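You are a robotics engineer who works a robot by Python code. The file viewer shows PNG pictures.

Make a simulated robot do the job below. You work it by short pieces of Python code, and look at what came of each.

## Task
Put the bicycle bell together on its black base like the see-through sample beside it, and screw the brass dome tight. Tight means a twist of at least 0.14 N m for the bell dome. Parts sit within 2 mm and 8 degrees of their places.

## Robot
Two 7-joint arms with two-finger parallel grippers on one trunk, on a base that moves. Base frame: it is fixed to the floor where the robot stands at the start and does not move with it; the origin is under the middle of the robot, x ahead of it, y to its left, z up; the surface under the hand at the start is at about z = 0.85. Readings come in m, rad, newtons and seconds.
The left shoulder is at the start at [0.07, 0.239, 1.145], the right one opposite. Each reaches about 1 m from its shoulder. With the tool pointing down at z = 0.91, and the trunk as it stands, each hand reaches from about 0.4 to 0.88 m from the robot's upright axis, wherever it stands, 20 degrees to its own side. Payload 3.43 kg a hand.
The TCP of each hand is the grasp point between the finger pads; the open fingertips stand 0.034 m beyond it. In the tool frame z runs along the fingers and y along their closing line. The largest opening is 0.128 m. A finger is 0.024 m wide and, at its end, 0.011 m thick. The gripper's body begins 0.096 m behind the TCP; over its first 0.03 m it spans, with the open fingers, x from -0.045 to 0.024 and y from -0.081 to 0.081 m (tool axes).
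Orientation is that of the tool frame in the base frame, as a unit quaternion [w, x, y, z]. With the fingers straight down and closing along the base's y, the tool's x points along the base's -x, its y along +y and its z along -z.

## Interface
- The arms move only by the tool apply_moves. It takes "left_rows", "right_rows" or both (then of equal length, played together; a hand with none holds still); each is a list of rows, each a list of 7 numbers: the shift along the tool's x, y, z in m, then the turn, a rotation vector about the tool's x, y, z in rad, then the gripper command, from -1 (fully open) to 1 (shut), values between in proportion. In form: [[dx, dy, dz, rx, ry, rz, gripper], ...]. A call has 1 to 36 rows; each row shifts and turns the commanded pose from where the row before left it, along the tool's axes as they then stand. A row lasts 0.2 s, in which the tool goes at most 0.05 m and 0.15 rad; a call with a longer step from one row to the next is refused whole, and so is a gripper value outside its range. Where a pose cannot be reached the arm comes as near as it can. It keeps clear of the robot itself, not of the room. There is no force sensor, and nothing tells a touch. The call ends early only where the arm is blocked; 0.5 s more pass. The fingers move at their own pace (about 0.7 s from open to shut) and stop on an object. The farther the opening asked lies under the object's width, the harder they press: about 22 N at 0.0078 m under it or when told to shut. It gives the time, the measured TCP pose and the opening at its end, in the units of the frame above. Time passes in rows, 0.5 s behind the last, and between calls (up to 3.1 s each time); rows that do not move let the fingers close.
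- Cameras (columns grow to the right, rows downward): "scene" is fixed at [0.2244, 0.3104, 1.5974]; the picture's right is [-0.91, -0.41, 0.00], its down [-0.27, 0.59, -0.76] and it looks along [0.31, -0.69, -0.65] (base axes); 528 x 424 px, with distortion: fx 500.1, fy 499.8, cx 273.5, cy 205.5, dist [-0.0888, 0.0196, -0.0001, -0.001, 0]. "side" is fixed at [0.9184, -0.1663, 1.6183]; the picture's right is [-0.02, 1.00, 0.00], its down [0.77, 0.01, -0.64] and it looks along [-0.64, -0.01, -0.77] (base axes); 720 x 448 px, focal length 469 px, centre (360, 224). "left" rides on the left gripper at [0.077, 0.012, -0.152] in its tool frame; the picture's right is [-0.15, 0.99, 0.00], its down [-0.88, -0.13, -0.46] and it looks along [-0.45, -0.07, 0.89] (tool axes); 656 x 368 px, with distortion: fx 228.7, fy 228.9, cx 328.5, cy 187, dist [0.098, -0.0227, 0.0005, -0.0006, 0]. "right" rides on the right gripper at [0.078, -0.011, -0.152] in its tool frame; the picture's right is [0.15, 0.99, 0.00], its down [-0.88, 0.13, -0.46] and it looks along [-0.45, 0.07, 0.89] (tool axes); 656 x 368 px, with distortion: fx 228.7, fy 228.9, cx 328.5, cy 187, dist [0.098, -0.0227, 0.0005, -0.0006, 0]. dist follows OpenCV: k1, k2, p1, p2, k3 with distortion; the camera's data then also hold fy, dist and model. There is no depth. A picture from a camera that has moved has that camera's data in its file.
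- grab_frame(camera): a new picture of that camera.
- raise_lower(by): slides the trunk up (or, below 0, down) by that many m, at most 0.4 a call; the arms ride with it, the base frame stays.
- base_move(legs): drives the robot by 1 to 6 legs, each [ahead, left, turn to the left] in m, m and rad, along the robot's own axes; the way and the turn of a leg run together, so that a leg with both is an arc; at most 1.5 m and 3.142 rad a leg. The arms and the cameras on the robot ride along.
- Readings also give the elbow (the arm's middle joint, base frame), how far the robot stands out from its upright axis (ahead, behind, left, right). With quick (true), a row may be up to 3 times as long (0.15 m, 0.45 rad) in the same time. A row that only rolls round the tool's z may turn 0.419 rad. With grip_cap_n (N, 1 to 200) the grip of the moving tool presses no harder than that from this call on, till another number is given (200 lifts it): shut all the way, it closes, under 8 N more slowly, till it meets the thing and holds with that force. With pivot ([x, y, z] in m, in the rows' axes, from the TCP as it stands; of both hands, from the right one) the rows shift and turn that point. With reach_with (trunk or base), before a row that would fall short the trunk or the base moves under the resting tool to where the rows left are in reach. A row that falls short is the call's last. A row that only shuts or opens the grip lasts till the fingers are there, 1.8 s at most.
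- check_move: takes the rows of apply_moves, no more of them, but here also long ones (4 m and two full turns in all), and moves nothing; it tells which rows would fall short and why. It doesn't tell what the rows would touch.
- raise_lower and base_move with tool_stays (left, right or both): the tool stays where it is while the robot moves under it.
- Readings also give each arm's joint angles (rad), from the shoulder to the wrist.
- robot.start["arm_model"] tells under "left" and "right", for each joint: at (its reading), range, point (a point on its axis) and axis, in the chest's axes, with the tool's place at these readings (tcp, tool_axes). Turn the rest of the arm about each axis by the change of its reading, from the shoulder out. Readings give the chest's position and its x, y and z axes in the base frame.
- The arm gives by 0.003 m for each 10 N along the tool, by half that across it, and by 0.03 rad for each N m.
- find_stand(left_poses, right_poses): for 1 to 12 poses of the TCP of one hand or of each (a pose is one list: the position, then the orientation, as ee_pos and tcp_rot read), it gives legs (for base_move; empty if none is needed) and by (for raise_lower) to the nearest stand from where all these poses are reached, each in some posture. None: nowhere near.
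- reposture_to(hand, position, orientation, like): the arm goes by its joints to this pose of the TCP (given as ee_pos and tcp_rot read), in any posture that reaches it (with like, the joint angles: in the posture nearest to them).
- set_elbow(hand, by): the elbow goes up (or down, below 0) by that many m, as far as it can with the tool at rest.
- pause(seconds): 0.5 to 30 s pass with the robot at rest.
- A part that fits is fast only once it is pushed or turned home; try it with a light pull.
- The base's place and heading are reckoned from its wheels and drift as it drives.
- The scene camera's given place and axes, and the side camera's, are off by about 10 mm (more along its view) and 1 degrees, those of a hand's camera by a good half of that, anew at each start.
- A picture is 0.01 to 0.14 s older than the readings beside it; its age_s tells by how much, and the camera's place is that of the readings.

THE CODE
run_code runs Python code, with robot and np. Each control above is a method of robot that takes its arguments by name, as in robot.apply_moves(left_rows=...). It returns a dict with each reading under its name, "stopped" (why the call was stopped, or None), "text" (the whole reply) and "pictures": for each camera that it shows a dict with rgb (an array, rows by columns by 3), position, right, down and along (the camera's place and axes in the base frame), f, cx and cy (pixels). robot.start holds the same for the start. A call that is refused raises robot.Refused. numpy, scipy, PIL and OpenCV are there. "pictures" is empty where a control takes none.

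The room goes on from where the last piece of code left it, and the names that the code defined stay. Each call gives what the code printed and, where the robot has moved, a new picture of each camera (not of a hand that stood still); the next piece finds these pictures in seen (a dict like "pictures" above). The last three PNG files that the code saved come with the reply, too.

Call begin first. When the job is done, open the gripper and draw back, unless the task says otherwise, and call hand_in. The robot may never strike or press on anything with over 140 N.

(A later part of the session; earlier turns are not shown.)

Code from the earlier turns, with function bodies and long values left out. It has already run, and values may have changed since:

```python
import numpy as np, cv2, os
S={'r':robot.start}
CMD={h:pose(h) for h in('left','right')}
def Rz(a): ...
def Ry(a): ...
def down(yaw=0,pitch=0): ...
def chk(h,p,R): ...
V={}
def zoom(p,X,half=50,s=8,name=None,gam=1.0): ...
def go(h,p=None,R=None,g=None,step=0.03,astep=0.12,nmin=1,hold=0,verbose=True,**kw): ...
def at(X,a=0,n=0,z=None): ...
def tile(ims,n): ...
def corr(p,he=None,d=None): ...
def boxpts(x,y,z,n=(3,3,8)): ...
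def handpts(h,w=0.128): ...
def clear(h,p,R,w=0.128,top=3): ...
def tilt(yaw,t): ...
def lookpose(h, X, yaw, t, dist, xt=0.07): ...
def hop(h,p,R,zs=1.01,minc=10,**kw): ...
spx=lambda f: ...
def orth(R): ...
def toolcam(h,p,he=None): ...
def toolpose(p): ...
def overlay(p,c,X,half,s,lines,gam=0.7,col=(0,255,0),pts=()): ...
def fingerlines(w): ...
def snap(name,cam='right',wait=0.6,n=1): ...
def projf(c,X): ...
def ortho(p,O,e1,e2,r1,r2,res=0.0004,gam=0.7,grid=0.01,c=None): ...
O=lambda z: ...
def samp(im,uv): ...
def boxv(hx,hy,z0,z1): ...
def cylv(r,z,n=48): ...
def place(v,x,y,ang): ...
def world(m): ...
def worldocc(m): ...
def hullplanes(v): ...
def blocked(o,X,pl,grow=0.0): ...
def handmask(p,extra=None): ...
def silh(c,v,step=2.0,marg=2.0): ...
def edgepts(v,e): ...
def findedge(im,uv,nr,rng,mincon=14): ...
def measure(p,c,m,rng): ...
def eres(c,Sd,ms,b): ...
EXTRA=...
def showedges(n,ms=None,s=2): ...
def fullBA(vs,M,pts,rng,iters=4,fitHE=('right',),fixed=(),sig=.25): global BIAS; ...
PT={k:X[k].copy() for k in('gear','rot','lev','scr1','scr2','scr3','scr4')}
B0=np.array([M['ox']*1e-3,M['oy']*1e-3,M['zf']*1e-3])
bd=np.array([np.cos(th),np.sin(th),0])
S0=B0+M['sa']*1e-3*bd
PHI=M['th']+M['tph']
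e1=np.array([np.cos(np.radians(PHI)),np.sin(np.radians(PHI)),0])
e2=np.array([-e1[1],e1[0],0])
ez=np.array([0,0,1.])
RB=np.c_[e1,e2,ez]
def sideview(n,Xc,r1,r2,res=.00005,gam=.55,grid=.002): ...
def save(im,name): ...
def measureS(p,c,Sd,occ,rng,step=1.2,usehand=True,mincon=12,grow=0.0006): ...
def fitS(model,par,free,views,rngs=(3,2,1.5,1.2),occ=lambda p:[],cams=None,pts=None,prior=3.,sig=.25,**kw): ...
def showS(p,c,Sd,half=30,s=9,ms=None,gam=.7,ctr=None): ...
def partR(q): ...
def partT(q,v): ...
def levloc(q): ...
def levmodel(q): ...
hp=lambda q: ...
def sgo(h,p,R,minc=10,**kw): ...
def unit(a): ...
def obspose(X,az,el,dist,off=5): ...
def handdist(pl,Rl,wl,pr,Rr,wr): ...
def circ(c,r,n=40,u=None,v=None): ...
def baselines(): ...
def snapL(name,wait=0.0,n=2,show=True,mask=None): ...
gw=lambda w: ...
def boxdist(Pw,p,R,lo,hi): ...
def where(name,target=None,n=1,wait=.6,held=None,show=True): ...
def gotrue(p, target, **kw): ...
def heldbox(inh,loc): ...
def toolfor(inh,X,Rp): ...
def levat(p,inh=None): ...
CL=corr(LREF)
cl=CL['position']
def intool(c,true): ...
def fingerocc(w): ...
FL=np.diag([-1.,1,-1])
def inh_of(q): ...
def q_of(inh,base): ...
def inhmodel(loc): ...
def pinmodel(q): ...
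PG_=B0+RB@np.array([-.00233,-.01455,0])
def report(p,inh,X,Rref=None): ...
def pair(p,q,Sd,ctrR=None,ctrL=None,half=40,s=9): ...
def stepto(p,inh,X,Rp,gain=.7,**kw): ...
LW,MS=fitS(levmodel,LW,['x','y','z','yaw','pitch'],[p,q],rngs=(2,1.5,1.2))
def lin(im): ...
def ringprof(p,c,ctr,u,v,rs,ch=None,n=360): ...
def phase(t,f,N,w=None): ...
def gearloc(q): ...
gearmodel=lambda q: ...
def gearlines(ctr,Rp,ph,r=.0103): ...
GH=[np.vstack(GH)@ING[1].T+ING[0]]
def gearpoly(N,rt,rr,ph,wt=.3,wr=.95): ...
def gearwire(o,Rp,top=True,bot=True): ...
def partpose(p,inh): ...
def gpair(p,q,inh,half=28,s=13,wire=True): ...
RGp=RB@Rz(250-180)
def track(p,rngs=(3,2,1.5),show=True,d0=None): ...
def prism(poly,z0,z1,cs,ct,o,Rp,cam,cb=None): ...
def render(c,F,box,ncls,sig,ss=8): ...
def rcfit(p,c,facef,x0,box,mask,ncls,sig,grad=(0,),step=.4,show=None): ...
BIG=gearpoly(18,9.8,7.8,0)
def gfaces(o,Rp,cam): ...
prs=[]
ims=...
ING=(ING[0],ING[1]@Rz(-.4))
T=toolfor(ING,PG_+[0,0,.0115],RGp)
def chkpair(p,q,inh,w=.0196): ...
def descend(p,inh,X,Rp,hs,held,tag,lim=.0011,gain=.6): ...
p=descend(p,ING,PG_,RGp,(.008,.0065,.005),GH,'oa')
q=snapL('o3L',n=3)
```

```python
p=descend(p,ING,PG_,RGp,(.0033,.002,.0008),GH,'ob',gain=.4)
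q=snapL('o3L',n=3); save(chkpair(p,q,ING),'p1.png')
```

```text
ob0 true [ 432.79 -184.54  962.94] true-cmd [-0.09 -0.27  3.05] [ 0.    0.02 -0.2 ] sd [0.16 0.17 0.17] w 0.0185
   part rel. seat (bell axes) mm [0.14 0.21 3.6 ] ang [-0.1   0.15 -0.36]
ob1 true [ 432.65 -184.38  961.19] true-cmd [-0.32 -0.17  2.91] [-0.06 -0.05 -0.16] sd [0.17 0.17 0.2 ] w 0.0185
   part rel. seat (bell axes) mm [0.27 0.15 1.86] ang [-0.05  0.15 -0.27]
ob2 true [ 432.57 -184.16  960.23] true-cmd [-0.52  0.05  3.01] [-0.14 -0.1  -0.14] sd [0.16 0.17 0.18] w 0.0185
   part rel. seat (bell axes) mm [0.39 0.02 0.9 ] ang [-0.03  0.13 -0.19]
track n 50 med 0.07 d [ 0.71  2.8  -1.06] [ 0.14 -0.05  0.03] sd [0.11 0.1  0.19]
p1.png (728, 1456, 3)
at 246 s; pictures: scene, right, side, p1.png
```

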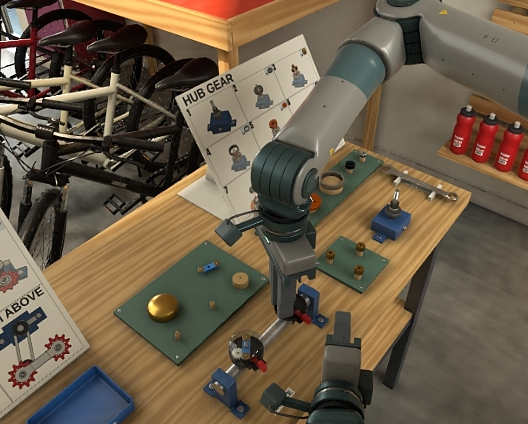

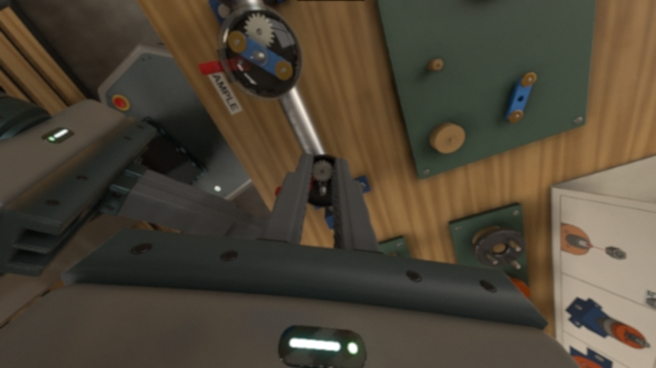

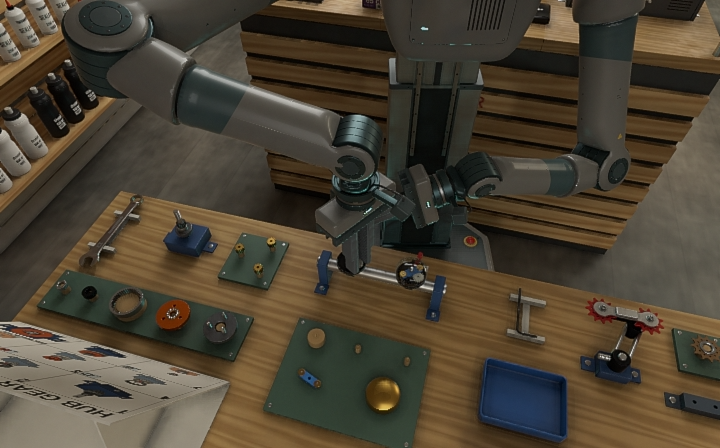

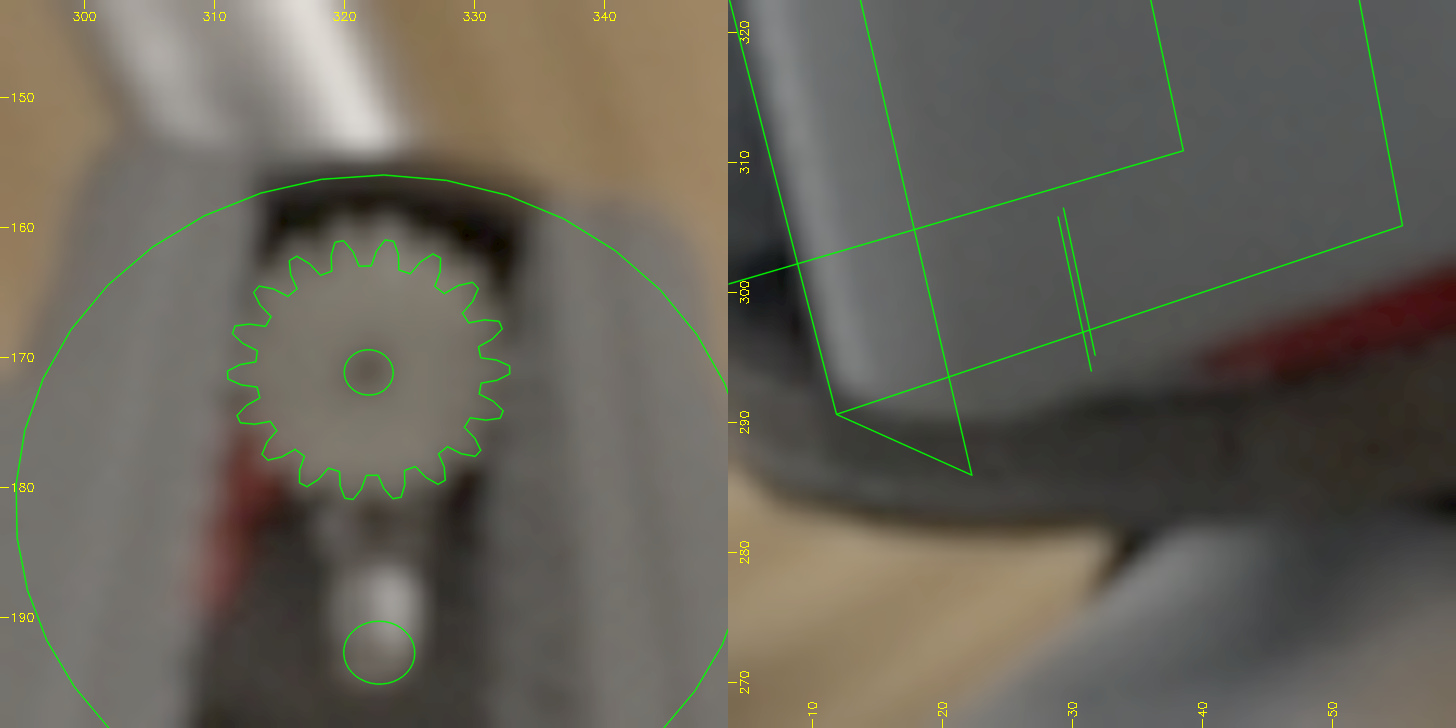

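```python
def spin(deg,X,**kw):
    cp,cR=CMD['right']; R_=Rz(deg); off=p['true'][0]-p['cmd'][0]
    return go('right',X+R_@(cp+off-X)-off,R_@cR,verbose=False,**kw)
spin(5.3,PG_,astep=.03); RGp2=RB@Rz(75.3)
p=where('oc',held=GH,n=2); report(p,ING,PG_,RGp2)
p=descend(p,ING,PG_,RGp2,(0.,-.0006,-.0012),GH,'od',gain=.4,lim=.0009)
q=snapL('o3L',n=3); save(chkpair(p,q,ING),'p1.png')
```

```text
oc true [ 432.62 -184.28  960.16] true-cmd [-0.33 -0.15  2.94] [-0.13  0.15 -0.19] sd [0.14 0.15 0.18] w 0.0185
   part rel. seat (bell axes) mm [0.29 0.24 0.83] ang [-0.08 -0.04 -0.38]
od0 true [ 433.04 -184.06  959.35] true-cmd [-0.06  0.03  2.96] [-0.16  0.26 -0.19] sd [0.14 0.15 0.17] w 0.0185
   part rel. seat (bell axes) mm [ 0.07 -0.09  0.03] ang [-0.08 -0.13 -0.45]
od1 true [ 433.09 -184.02  959.37] true-cmd [-0.03  0.11  3.6 ] [-0.18  0.28 -0.19] sd [0.14 0.15 0.17] w 0.0185
   part rel. seat (bell axes) mm [ 0.05 -0.13  0.04] ang [-0.08 -0.16 -0.45]
od2 true [ 432.95 -184.11  958.81] true-cmd [-0.17  0.08  4.29] [-0.17  0.17 -0.19] sd [0.16 0.16 0.2 ] w 0.0185
   part rel. seat (bell axes) mm [ 0.08 -0.02 -0.52] ang [-0.09 -0.08 -0.38]
held up
track n 49 med 0.08 d [ 0.6   2.82 -1.02] [ 0.15 -0.05  0.03] sd [0.11 0.09 0.18]
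p1.png (728, 1456, 3)
at 251 s; pictures: scene, right, side, p1.png
```

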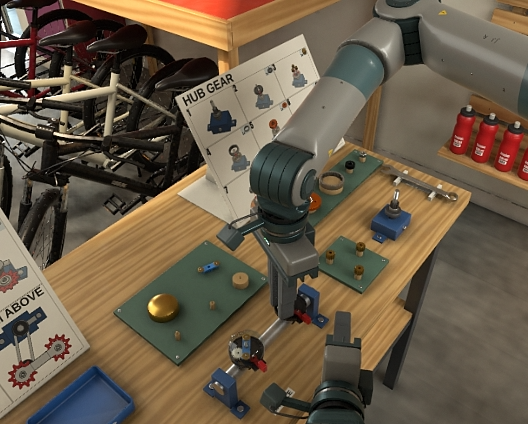

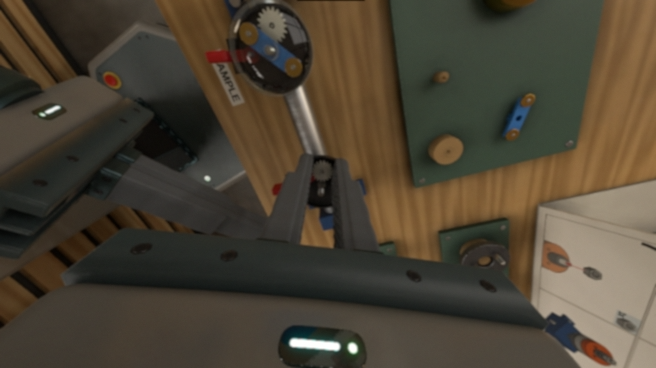

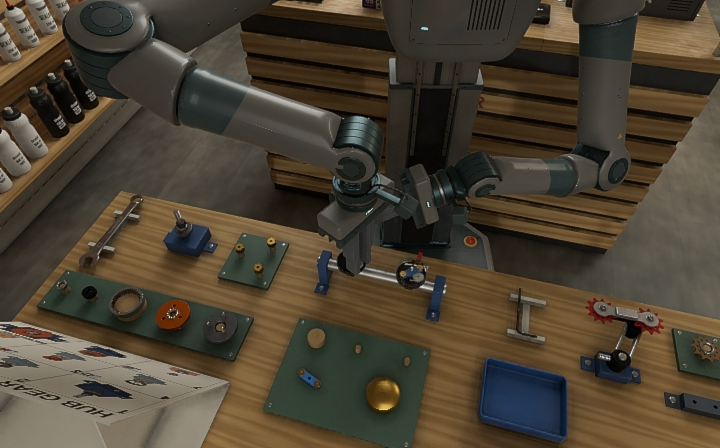

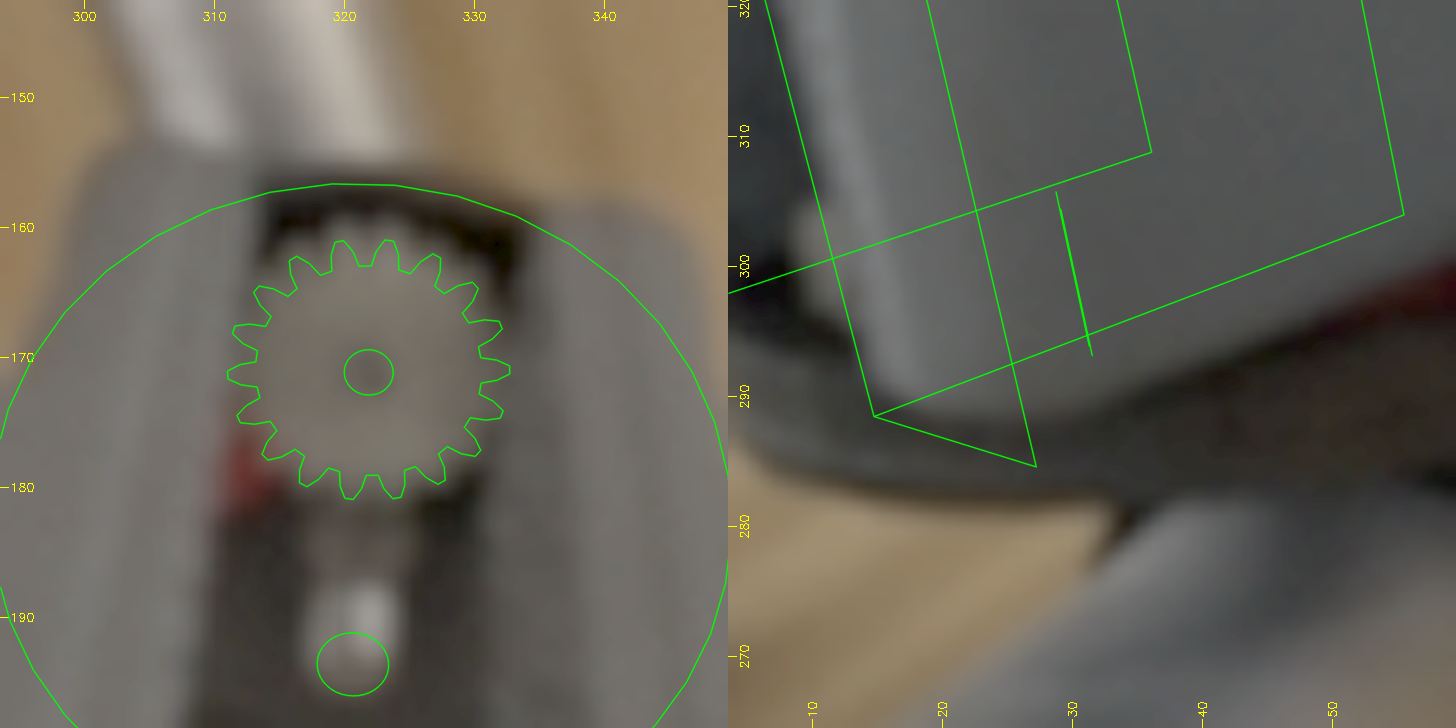

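```python
go('right',CMD['right'][0]+[0,0,.0011],verbose=False)
go('right',g=gw(.025),hold=2)
go('right',CMD['right'][0]+[0,0,.012],step=.004,verbose=False)
go('right',CMD['right'][0]+[0,0,.025],step=.012,verbose=False)
go('right',B0+[0,0,.085]-bd*.03,down(-104),g=-1.,verbose=False,hold=2)
p=where('p1',n=4); q=snapL('p1L',n=4)
def gearphase(p,ctr):
    t,f=ringprof(p,corr(p),ctr,e1,e2,np.linspace(.0086,.0096,5)); w=((t>np.radians(150))&(t<np.radians(350)))*1.; return phase(t,f,18,w)
print('gear phase',gearphase(p,PG_+[0,0,.009]))
LW2,MS=fitS(levmodel,LW,['yaw'],[p,q],rngs=(2,1.5,1.2)); print('lever',LW2['yaw']-PHI)
save(np.vstack([np.hstack([ortho(p,X_+[0,0,.009],e1,e2,(-.032,.052),(-.032,.032),.0001,.6,.005) for X_ in(B0,S0)]),np.hstack([np.rot90(overlay(q,corr(q),B0+[0,0,.008],60,7,L,.55)) for L in([],gearwire(PG_+[0,0,.0002],RGp2))])[:,:1680]]),'p1.png')
```

```text
right at [ 0.4329 -0.1857  0.9583] err mm [-0.21 -1.51  2.68] rot err deg [-0.04  0.36 -0.26] w 0.0251
p1 true [ 416.75 -228.69 1007.16] true-cmd [ 0.87 -1.86  2.34] [ 0.1   0.15 -0.29] sd [0.08 0.11 0.18] w 0.1278
track n 52 med 0.09 d [ 0.66  2.45 -1.23] [ 0.13 -0.04  0.02] sd [0.11 0.07 0.14]
gear phase (np.float64(0.006412727592748624), np.float64(-4.339465036385032))
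n 131 med 0.199 yaw=154.50(0.16)
lever -0.1482667520017742
p1.png (1480, 1680, 3)
at 256 s; pictures: scene, right, side, p1.png
```

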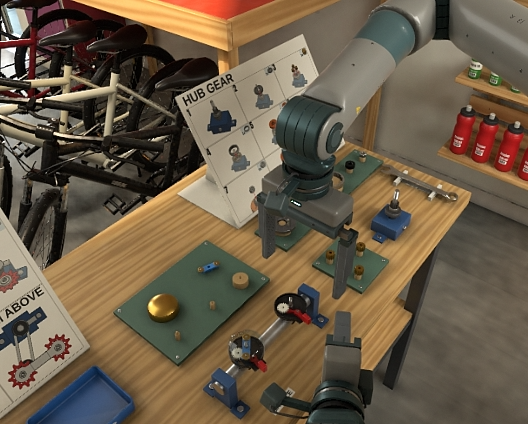

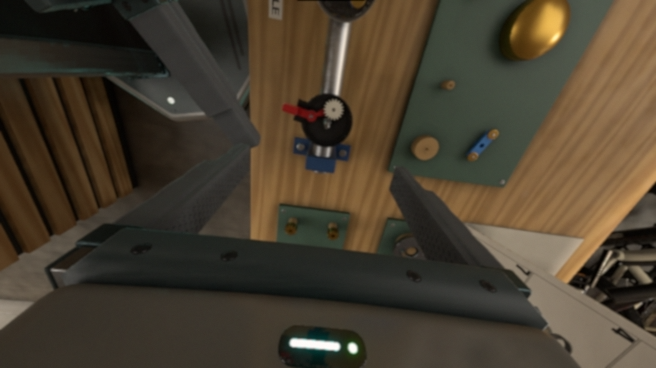

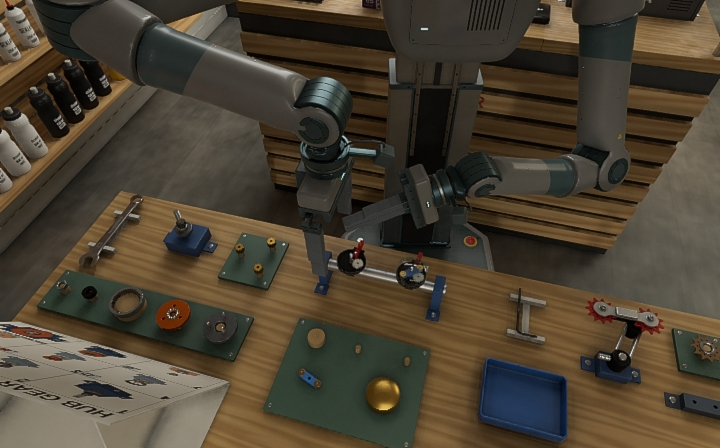

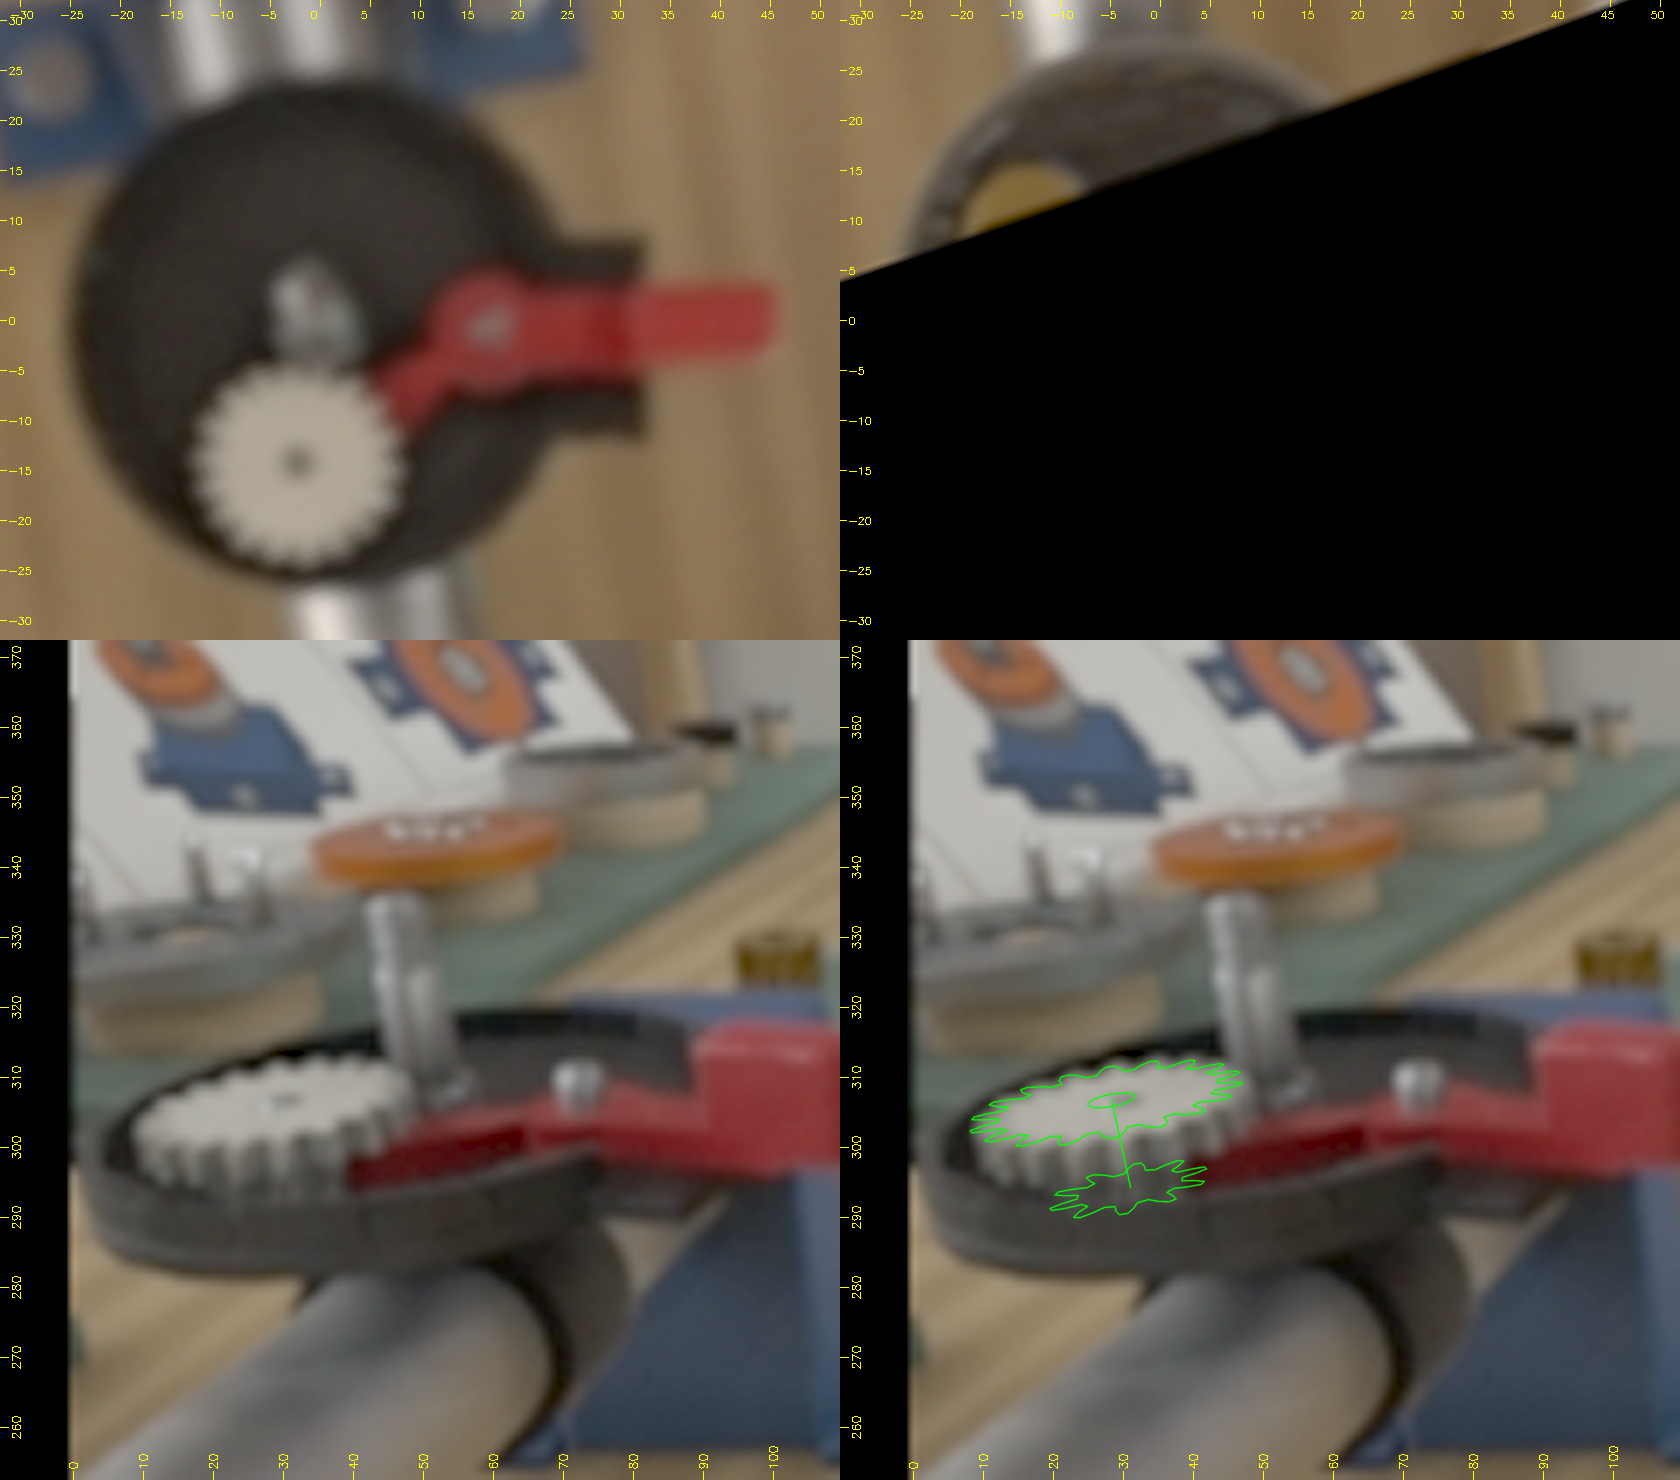

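```python
def rotloc(q):
    d={'bar':boxv(q['L'],q['W'],q['b0'],q['b1'])}
    for s,k in((1,'wa'),(-1,'wb')): d[k]=np.vstack([cylv(q['wr'],q['b1']+.1,24),cylv(q['wr'],q['w1'],24)])+[s*q['wd'],0,0]
    return d
rotmodel=lambda q:{k:partT(q,v) for k,v in rotloc(q).items()}
RQ=dict(x=619.4,y=-260.9,z=858.1,yaw=54.,pitch=0.,roll=0.,L=20.,W=6.,b0=4.8,b1=8.9,wr=6.2,w1=10.5,wd=16.7)
rv_=['m1','m2','m3','c0','c1','c2','c3','c4','c5','t1','t2','t3','g1','g2','g3','b1','b2','b3','o3','ob2','od2','p1']
hp=lambda q:(partT(q,np.array([0,0,q['b1']]))-PT['rot'])/.0002
RQ,MS=fitS(rotmodel,RQ,['x','y','yaw','L','W','b0','b1','wr','w1','wd'],[V[n] for n in rv_],rngs=(2,1.5,1.2,1.2),pts=hp)
save(tile([showS(V[n],corr(V[n]),rotmodel(RQ),40,5,ms) for n,ms in zip(rv_,MS) if n in('c1','c2','t1','t2','t3','g3','b2','b1')],4),'p1.png')
RS={**RQ,'x':S0[0]*1e3,'y':S0[1]*1e3,'z':B0[2]*1e3+4.4,'yaw':PHI-39}
sv=['s3','s4','s5','s6','o3','ob2','od2','n1']
RS,MS=fitS(rotmodel,RS,['x','y','z','yaw'],[V[n] for n in sv],rngs=(2,1.5,1.2),mincon=10)
print((np.array([RS['x'],RS['y'],RS['z']])*1e-3-S0)@RB*1e3,RS['yaw']-PHI)
save(tile([showS(V[n],corr(V[n]),rotmodel(RS),40,5,ms) for n,ms in zip(sv,MS)],4),'p2.png')
LS={**LW,'x':LW['x']+bd[0]*110,'y':LW['y']+bd[1]*110}
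padm=lambda q:{'pad':levmodel(q)['pad']}
LS,MS=fitS(padm,LS,['yaw','z'],[V[n] for n in sv+['k8','j2','b11','L3']],rngs=(2,1.5,1.2)); print('sample lever',LS['yaw']-PHI,LS['z'])
```

```text
n 1193 med 0.127 x=619.48(0.02) y=-260.73(0.02) yaw=55.27(0.07) L=20.00(2.99) W=6.09(0.02) b0=9.11(0.05) b1=8.77(0.04) wr=5.23(0.16) w1=11.23(0.10) wd=17.04(0.16)
p1.png (800, 1600, 3)
n 598 med 0.202 x=450.45(0.02) y=-91.04(0.03) z=923.61(0.04) yaw=115.42(0.06)
[ 0.0004 -0.2208  3.7847] -39.22851042594985
p2.png (800, 1600, 3)
n 412 med 0.245 yaw=154.75(0.04) z=919.69(0.05)
sample lever 0.10021340775841736 919.685955720745
at 256 s; pictures: p1.png, p2.png
```

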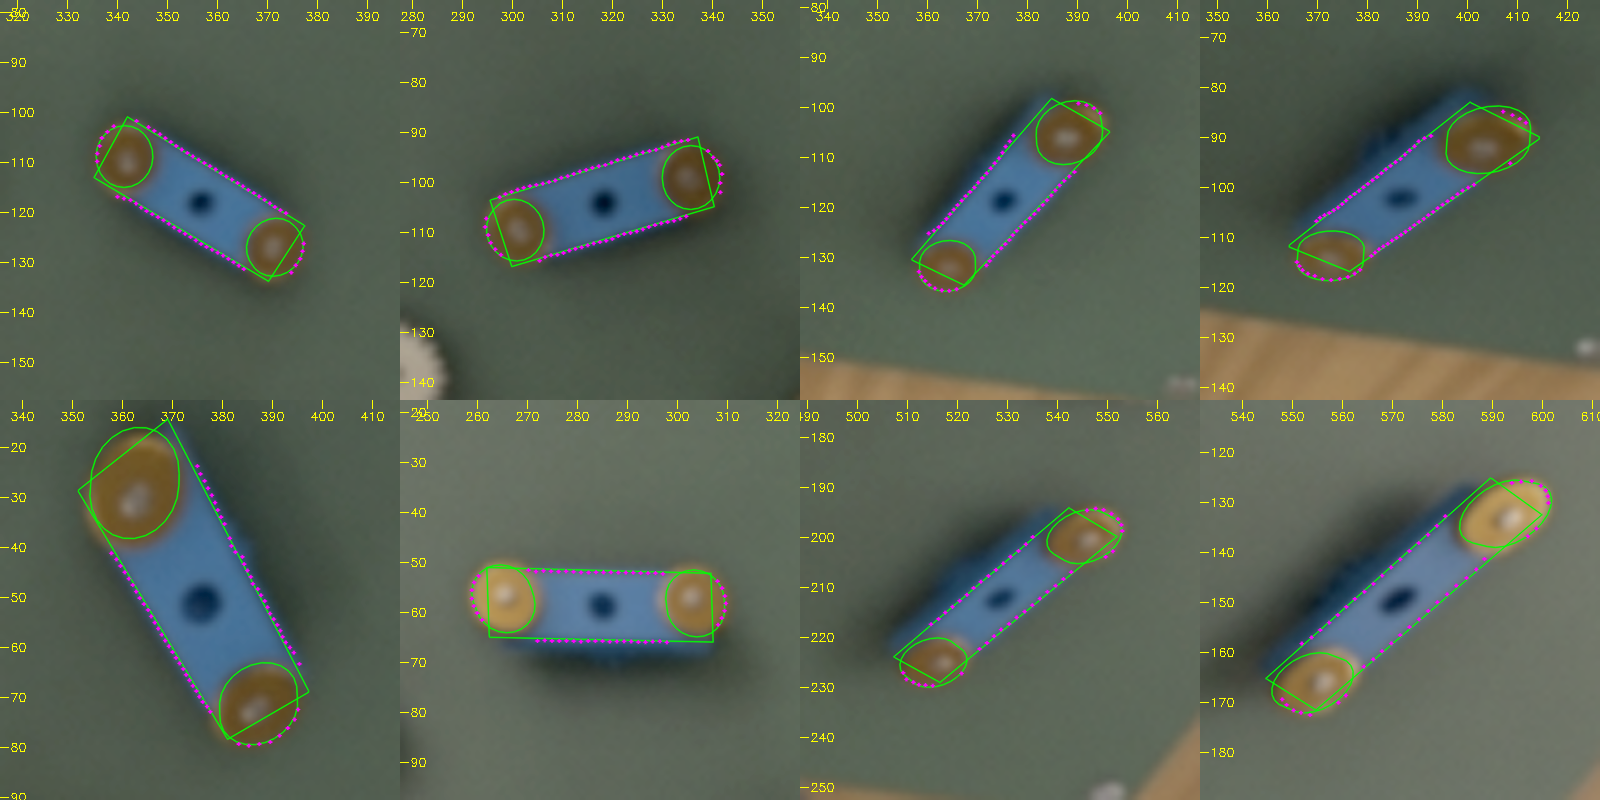

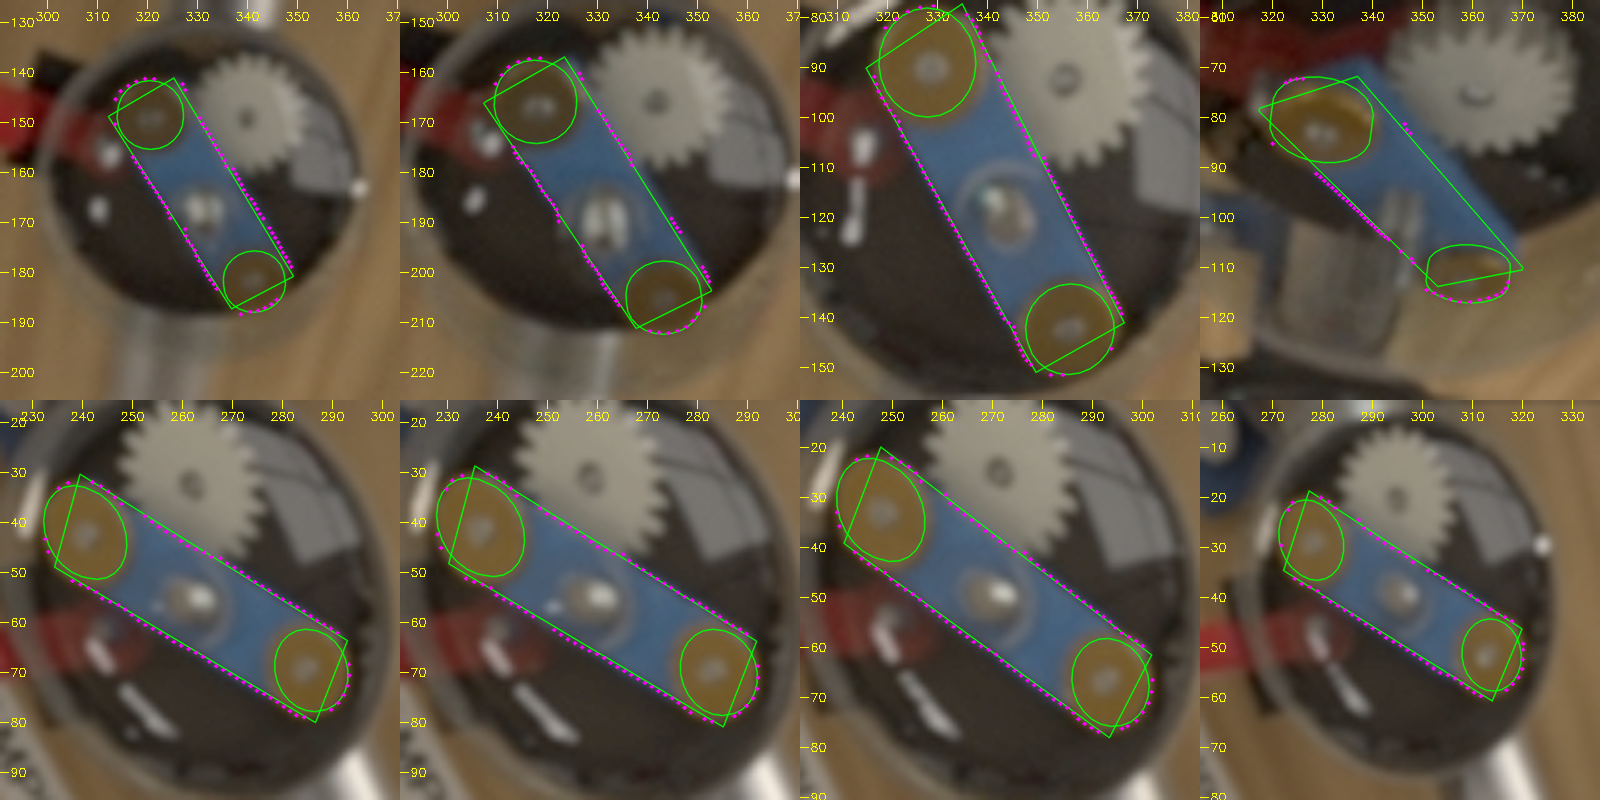

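```python
RQ.update(b0=4.8,b1=8.85,wr=6.,wd=16.4,w1=10.9,L=19.5,W=6.,x=619.45,y=-260.8)
EXTRA.pop('gear'); 
RR=down(55.27-180); RC=np.array([RQ['x'],RQ['y'],858.1])*1e-3; tg=RC+[0,0,.0055+.034]
print(clear('right',tg,RR,.024,4))
sgo('right',[.52,-.24,1.01],RR,g=gw(.022),verbose=False)
sgo('right',tg+[0,0,.05],RR,verbose=False)
p=where('ra',(tg+[0,0,.05],RR))
gotrue(p,(tg+[0,0,.012],RR),step=.012); p=where('rb',(tg+[0,0,.012],RR))
gotrue(p,(tg+[0,0,.0015],RR),step=.004); p=where('rc',(tg,RR),n=2); print(p['nob'])
save(showS(p,corr(p),rotmodel(RQ),35,12),'p1.png')
```

```text
[(2.6, 'mat'), (12.6, 'table'), (23.5, 'puck'), (71.6, 'peg1')]
ra true [ 620.72 -262.75  949.52] true-cmd [ 1.27 -1.95  1.92] [-0.02  0.27 -0.11] sd [0.14 0.15 0.25] w 0.028
   to go (tool axes) mm [ 0.88 -2.15  1.93] deg [-0.21  0.17 -0.11]
rb true [ 618.47 -260.88  909.6 ] true-cmd [ 0.29 -2.03  1.93] [-0.09  0.16 -0.23] sd [0.09 0.14 0.24] w 0.0215
   to go (tool axes) mm [0.62 0.76 0.01] deg [ 0.13 -0.   -0.12]
rc true [ 618.7  -260.37  898.99] true-cmd [-0.45 -1.6   1.82] [-0.14  0.02  0.23] sd [0.12 0.26 0.24] w 0.0215
   to go (tool axes) mm [0.07 0.85 1.39] deg [ 0.14 -0.04  0.46]
1
p1.png (840, 840, 3)
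at 264 s; pictures: scene, right, side, p1.png
```

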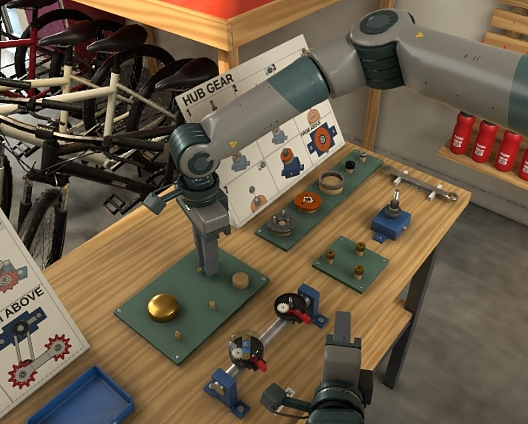

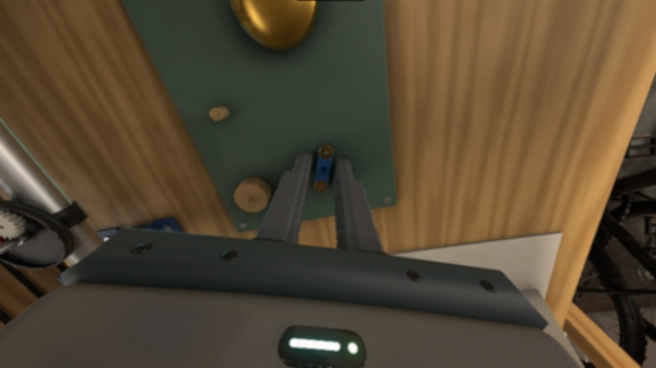

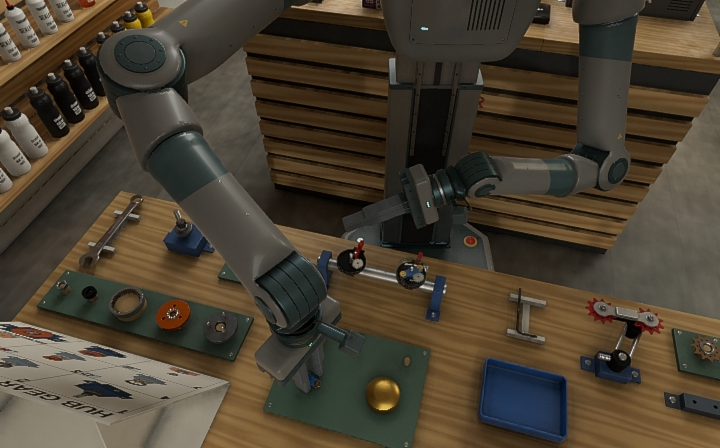

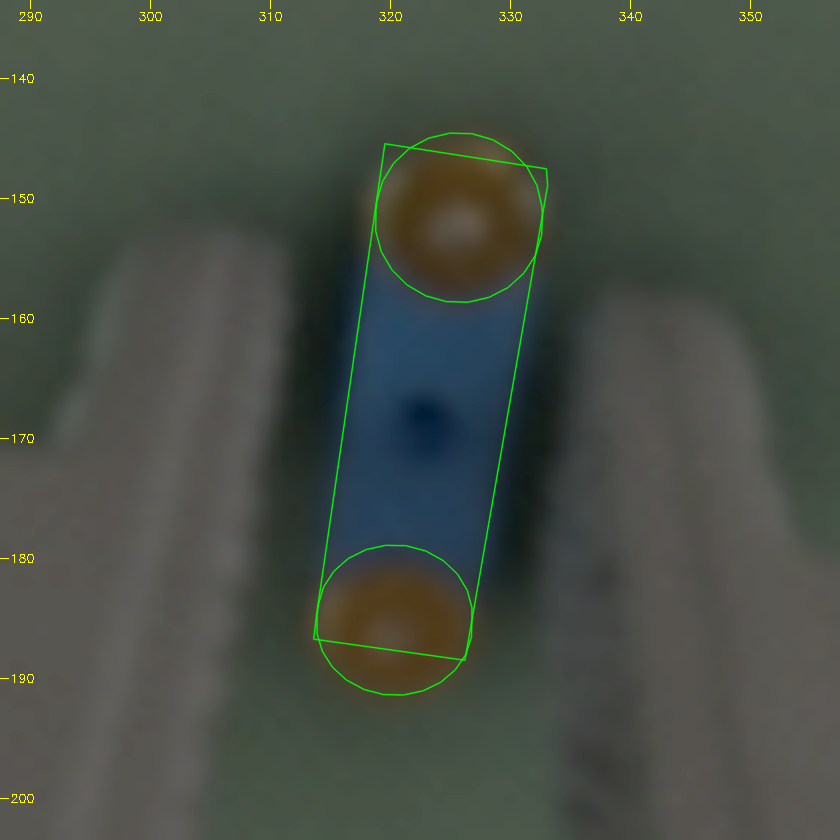

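```python
FEATS=[]
gotrue(p,(tg,RR),step=.002); p=where('rd',(tg,RR),n=2)
if abs((RR.T@p['err'][0])[1])>.0004 or abs(p['err'][0][2])>.0005: gotrue(p,(tg,RR),step=.002); p=where('rd',(tg,RR),n=2)
go('right',g=gw(.016),hold=1,verbose=False)
go('right',g=1.,hold=3,grip_cap_n=12); p=where('re',(tg,RR),n=3)
save(np.hstack([showS(V[n],corr(V[n]),rotmodel(RQ),30,12,gam=.55) for n in('rd','re')]),'p1.png')
```

```text
rd true [ 619.88 -260.8   897.83] true-cmd [-0.02 -1.6   2.05] [-0.19 -0.01  0.18] sd [0.13 0.32 0.28] w 0.0215
   to go (tool axes) mm [-0.24 -0.36  0.23] deg [ 0.06  0.03 -0.05]
right at [ 0.6211 -0.261   0.8987] err mm [ 1.2  -1.8   2.92] rot err deg [0.06 0.39 0.14] w 0.0112
re true [ 619.85 -260.46  898.23] true-cmd [-0.05 -1.26  2.45] [-0.04  0.36  0.22] sd [0.13 0.36 0.3 ] w 0.0112
   to go (tool axes) mm [-0.5  -0.13  0.63] deg [-0.33  0.12 -0.01]
p1.png (720, 1440, 3)
at 268 s; pictures: scene, right, side, p1.png
```

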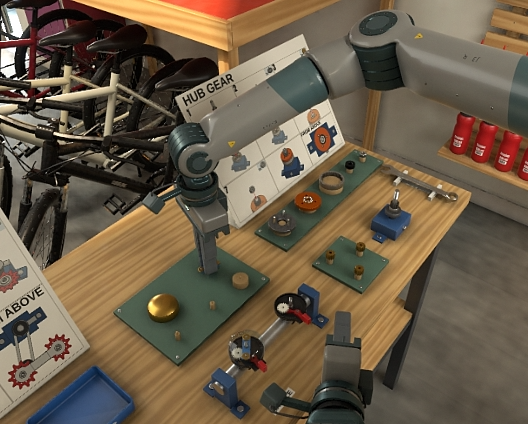

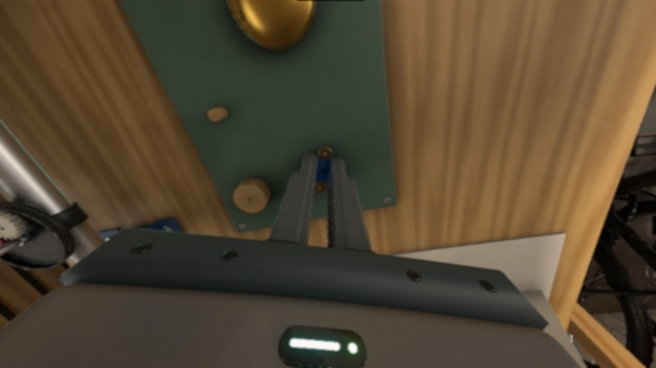

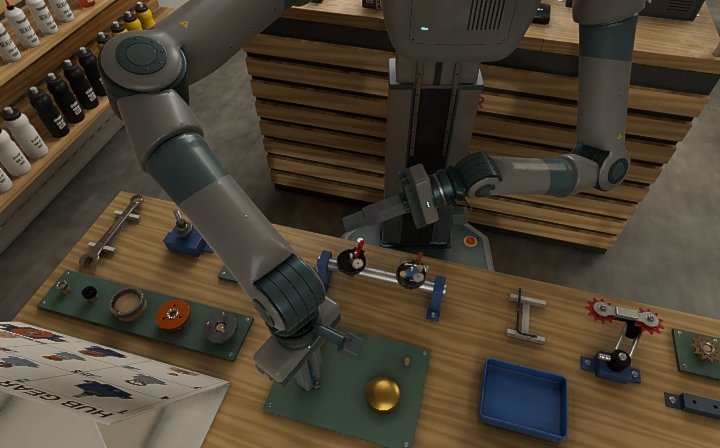

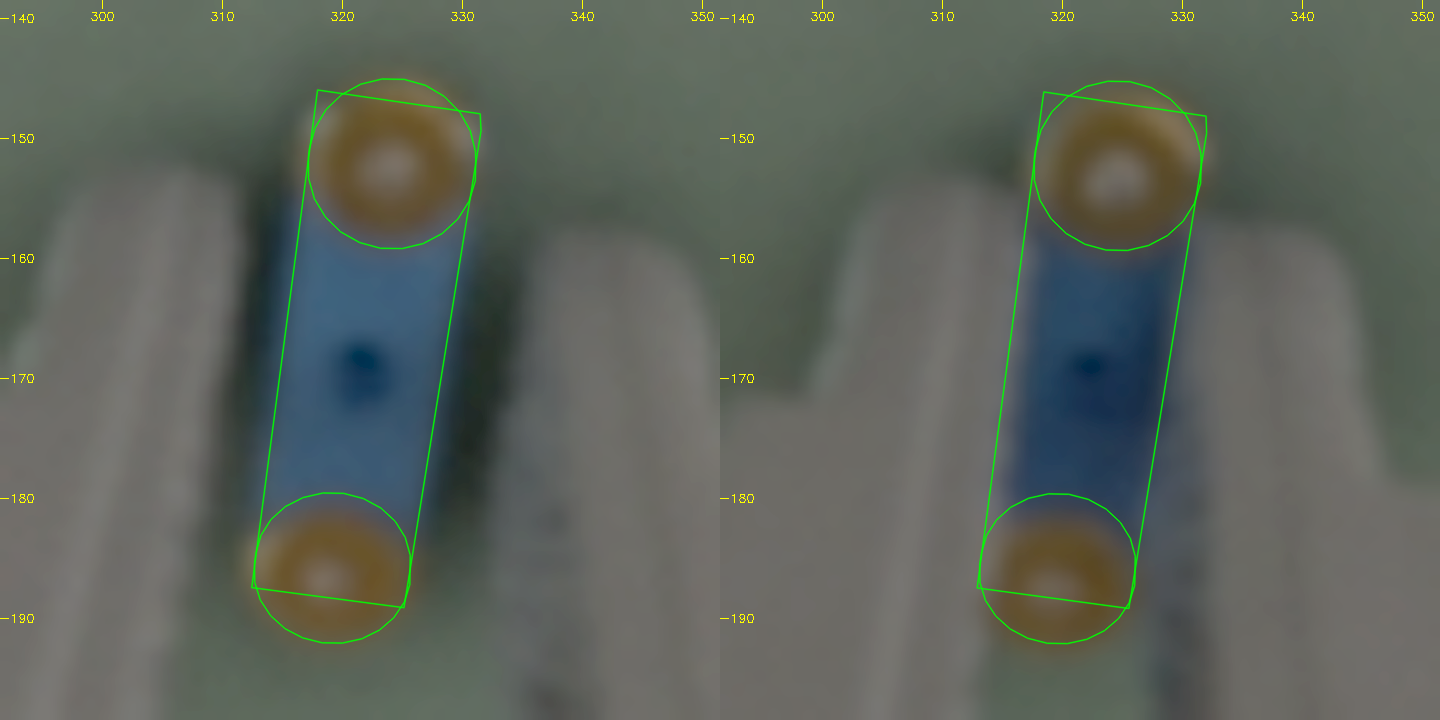

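```python
tp,tR=V['re']['true']
INR=(np.array([-.0006,0,.040]),FL.copy()); print(tR.T@(RC-tp)*1e3)
RH=[boxv(.023,.007,0,.012)@INR[1].T+INR[0]]; EXTRA.pop('rot')
go('right',CMD['right'][0]+[0,0,.015],step=.005,verbose=False); go('right',CMD['right'][0]+[0,0,.12],verbose=False)
print(S['r']['right_width'])
INSP=cl+.095*(unit(-78)*np.cos(np.radians(6))+ez*np.sin(np.radians(6))); print(INSP,projf(CL,INSP))
T=toolfor(INR,INSP,Rz(-80)@Ry(50)); print(handdist(*CMD['left'],0,*T,.012),T[0],clear('right',*T,.012))
sgo('right',*toolfor(INR,B0+[0.01,0,.10],Rz(-85)@Ry(10)),verbose=False)
sgo('right',*toolfor(INR,INSP+[0.01,-.04,.01],Rz(-80)@Ry(45)),step=.02,verbose=False); sgo('right',*T,step=.015)
p=where('ri',held=RH,n=2); q=snapL('riL',n=4)
Ol,Rl_=partpose(p,INR)
save(np.rot90(zoom(corr(q),Ol+Rl_[:,2]*.004,80,6,gam=.6)),'p1.png')
save(np.hstack([ortho(q,Ol+Rl_[:,2]*z,Rl_[:,0],Rl_[:,1],(-.025,.025),(-.014,.014),.00005,.5,.002) for z in(0,.0046)]),'p2.png')
```

```text
[-0.4216  0.0936 40.1331]
0.0112
[ 0.3859 -0.118   0.9988] [436.6588  63.5919]
29 [ 0.3912 -0.1478  1.025 ] [(44.9, 'sample'), (72.2, 'base'), (74.7, 'slev')]
right at [ 0.3923 -0.1505  1.0281] err mm [ 1.15 -2.69  3.11] rot err deg [ 0.21  0.07 -0.13] w 0.0111
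ri true [ 391.85 -149.77 1029.94] true-cmd [ 0.7  -1.96  4.95] [ 0.18  0.09 -0.12] sd [0.41 0.72 0.55] w 0.0111
track n 53 med 0.10 d [ 0.83  2.35 -0.9 ] [ 0.27 -0.04  0.05] sd [0.11 0.07 0.15]
p1.png (960, 960, 3)
p2.png (560, 2000, 3)
at 277 s; pictures: scene, right, side, p1.png, p2.png
```

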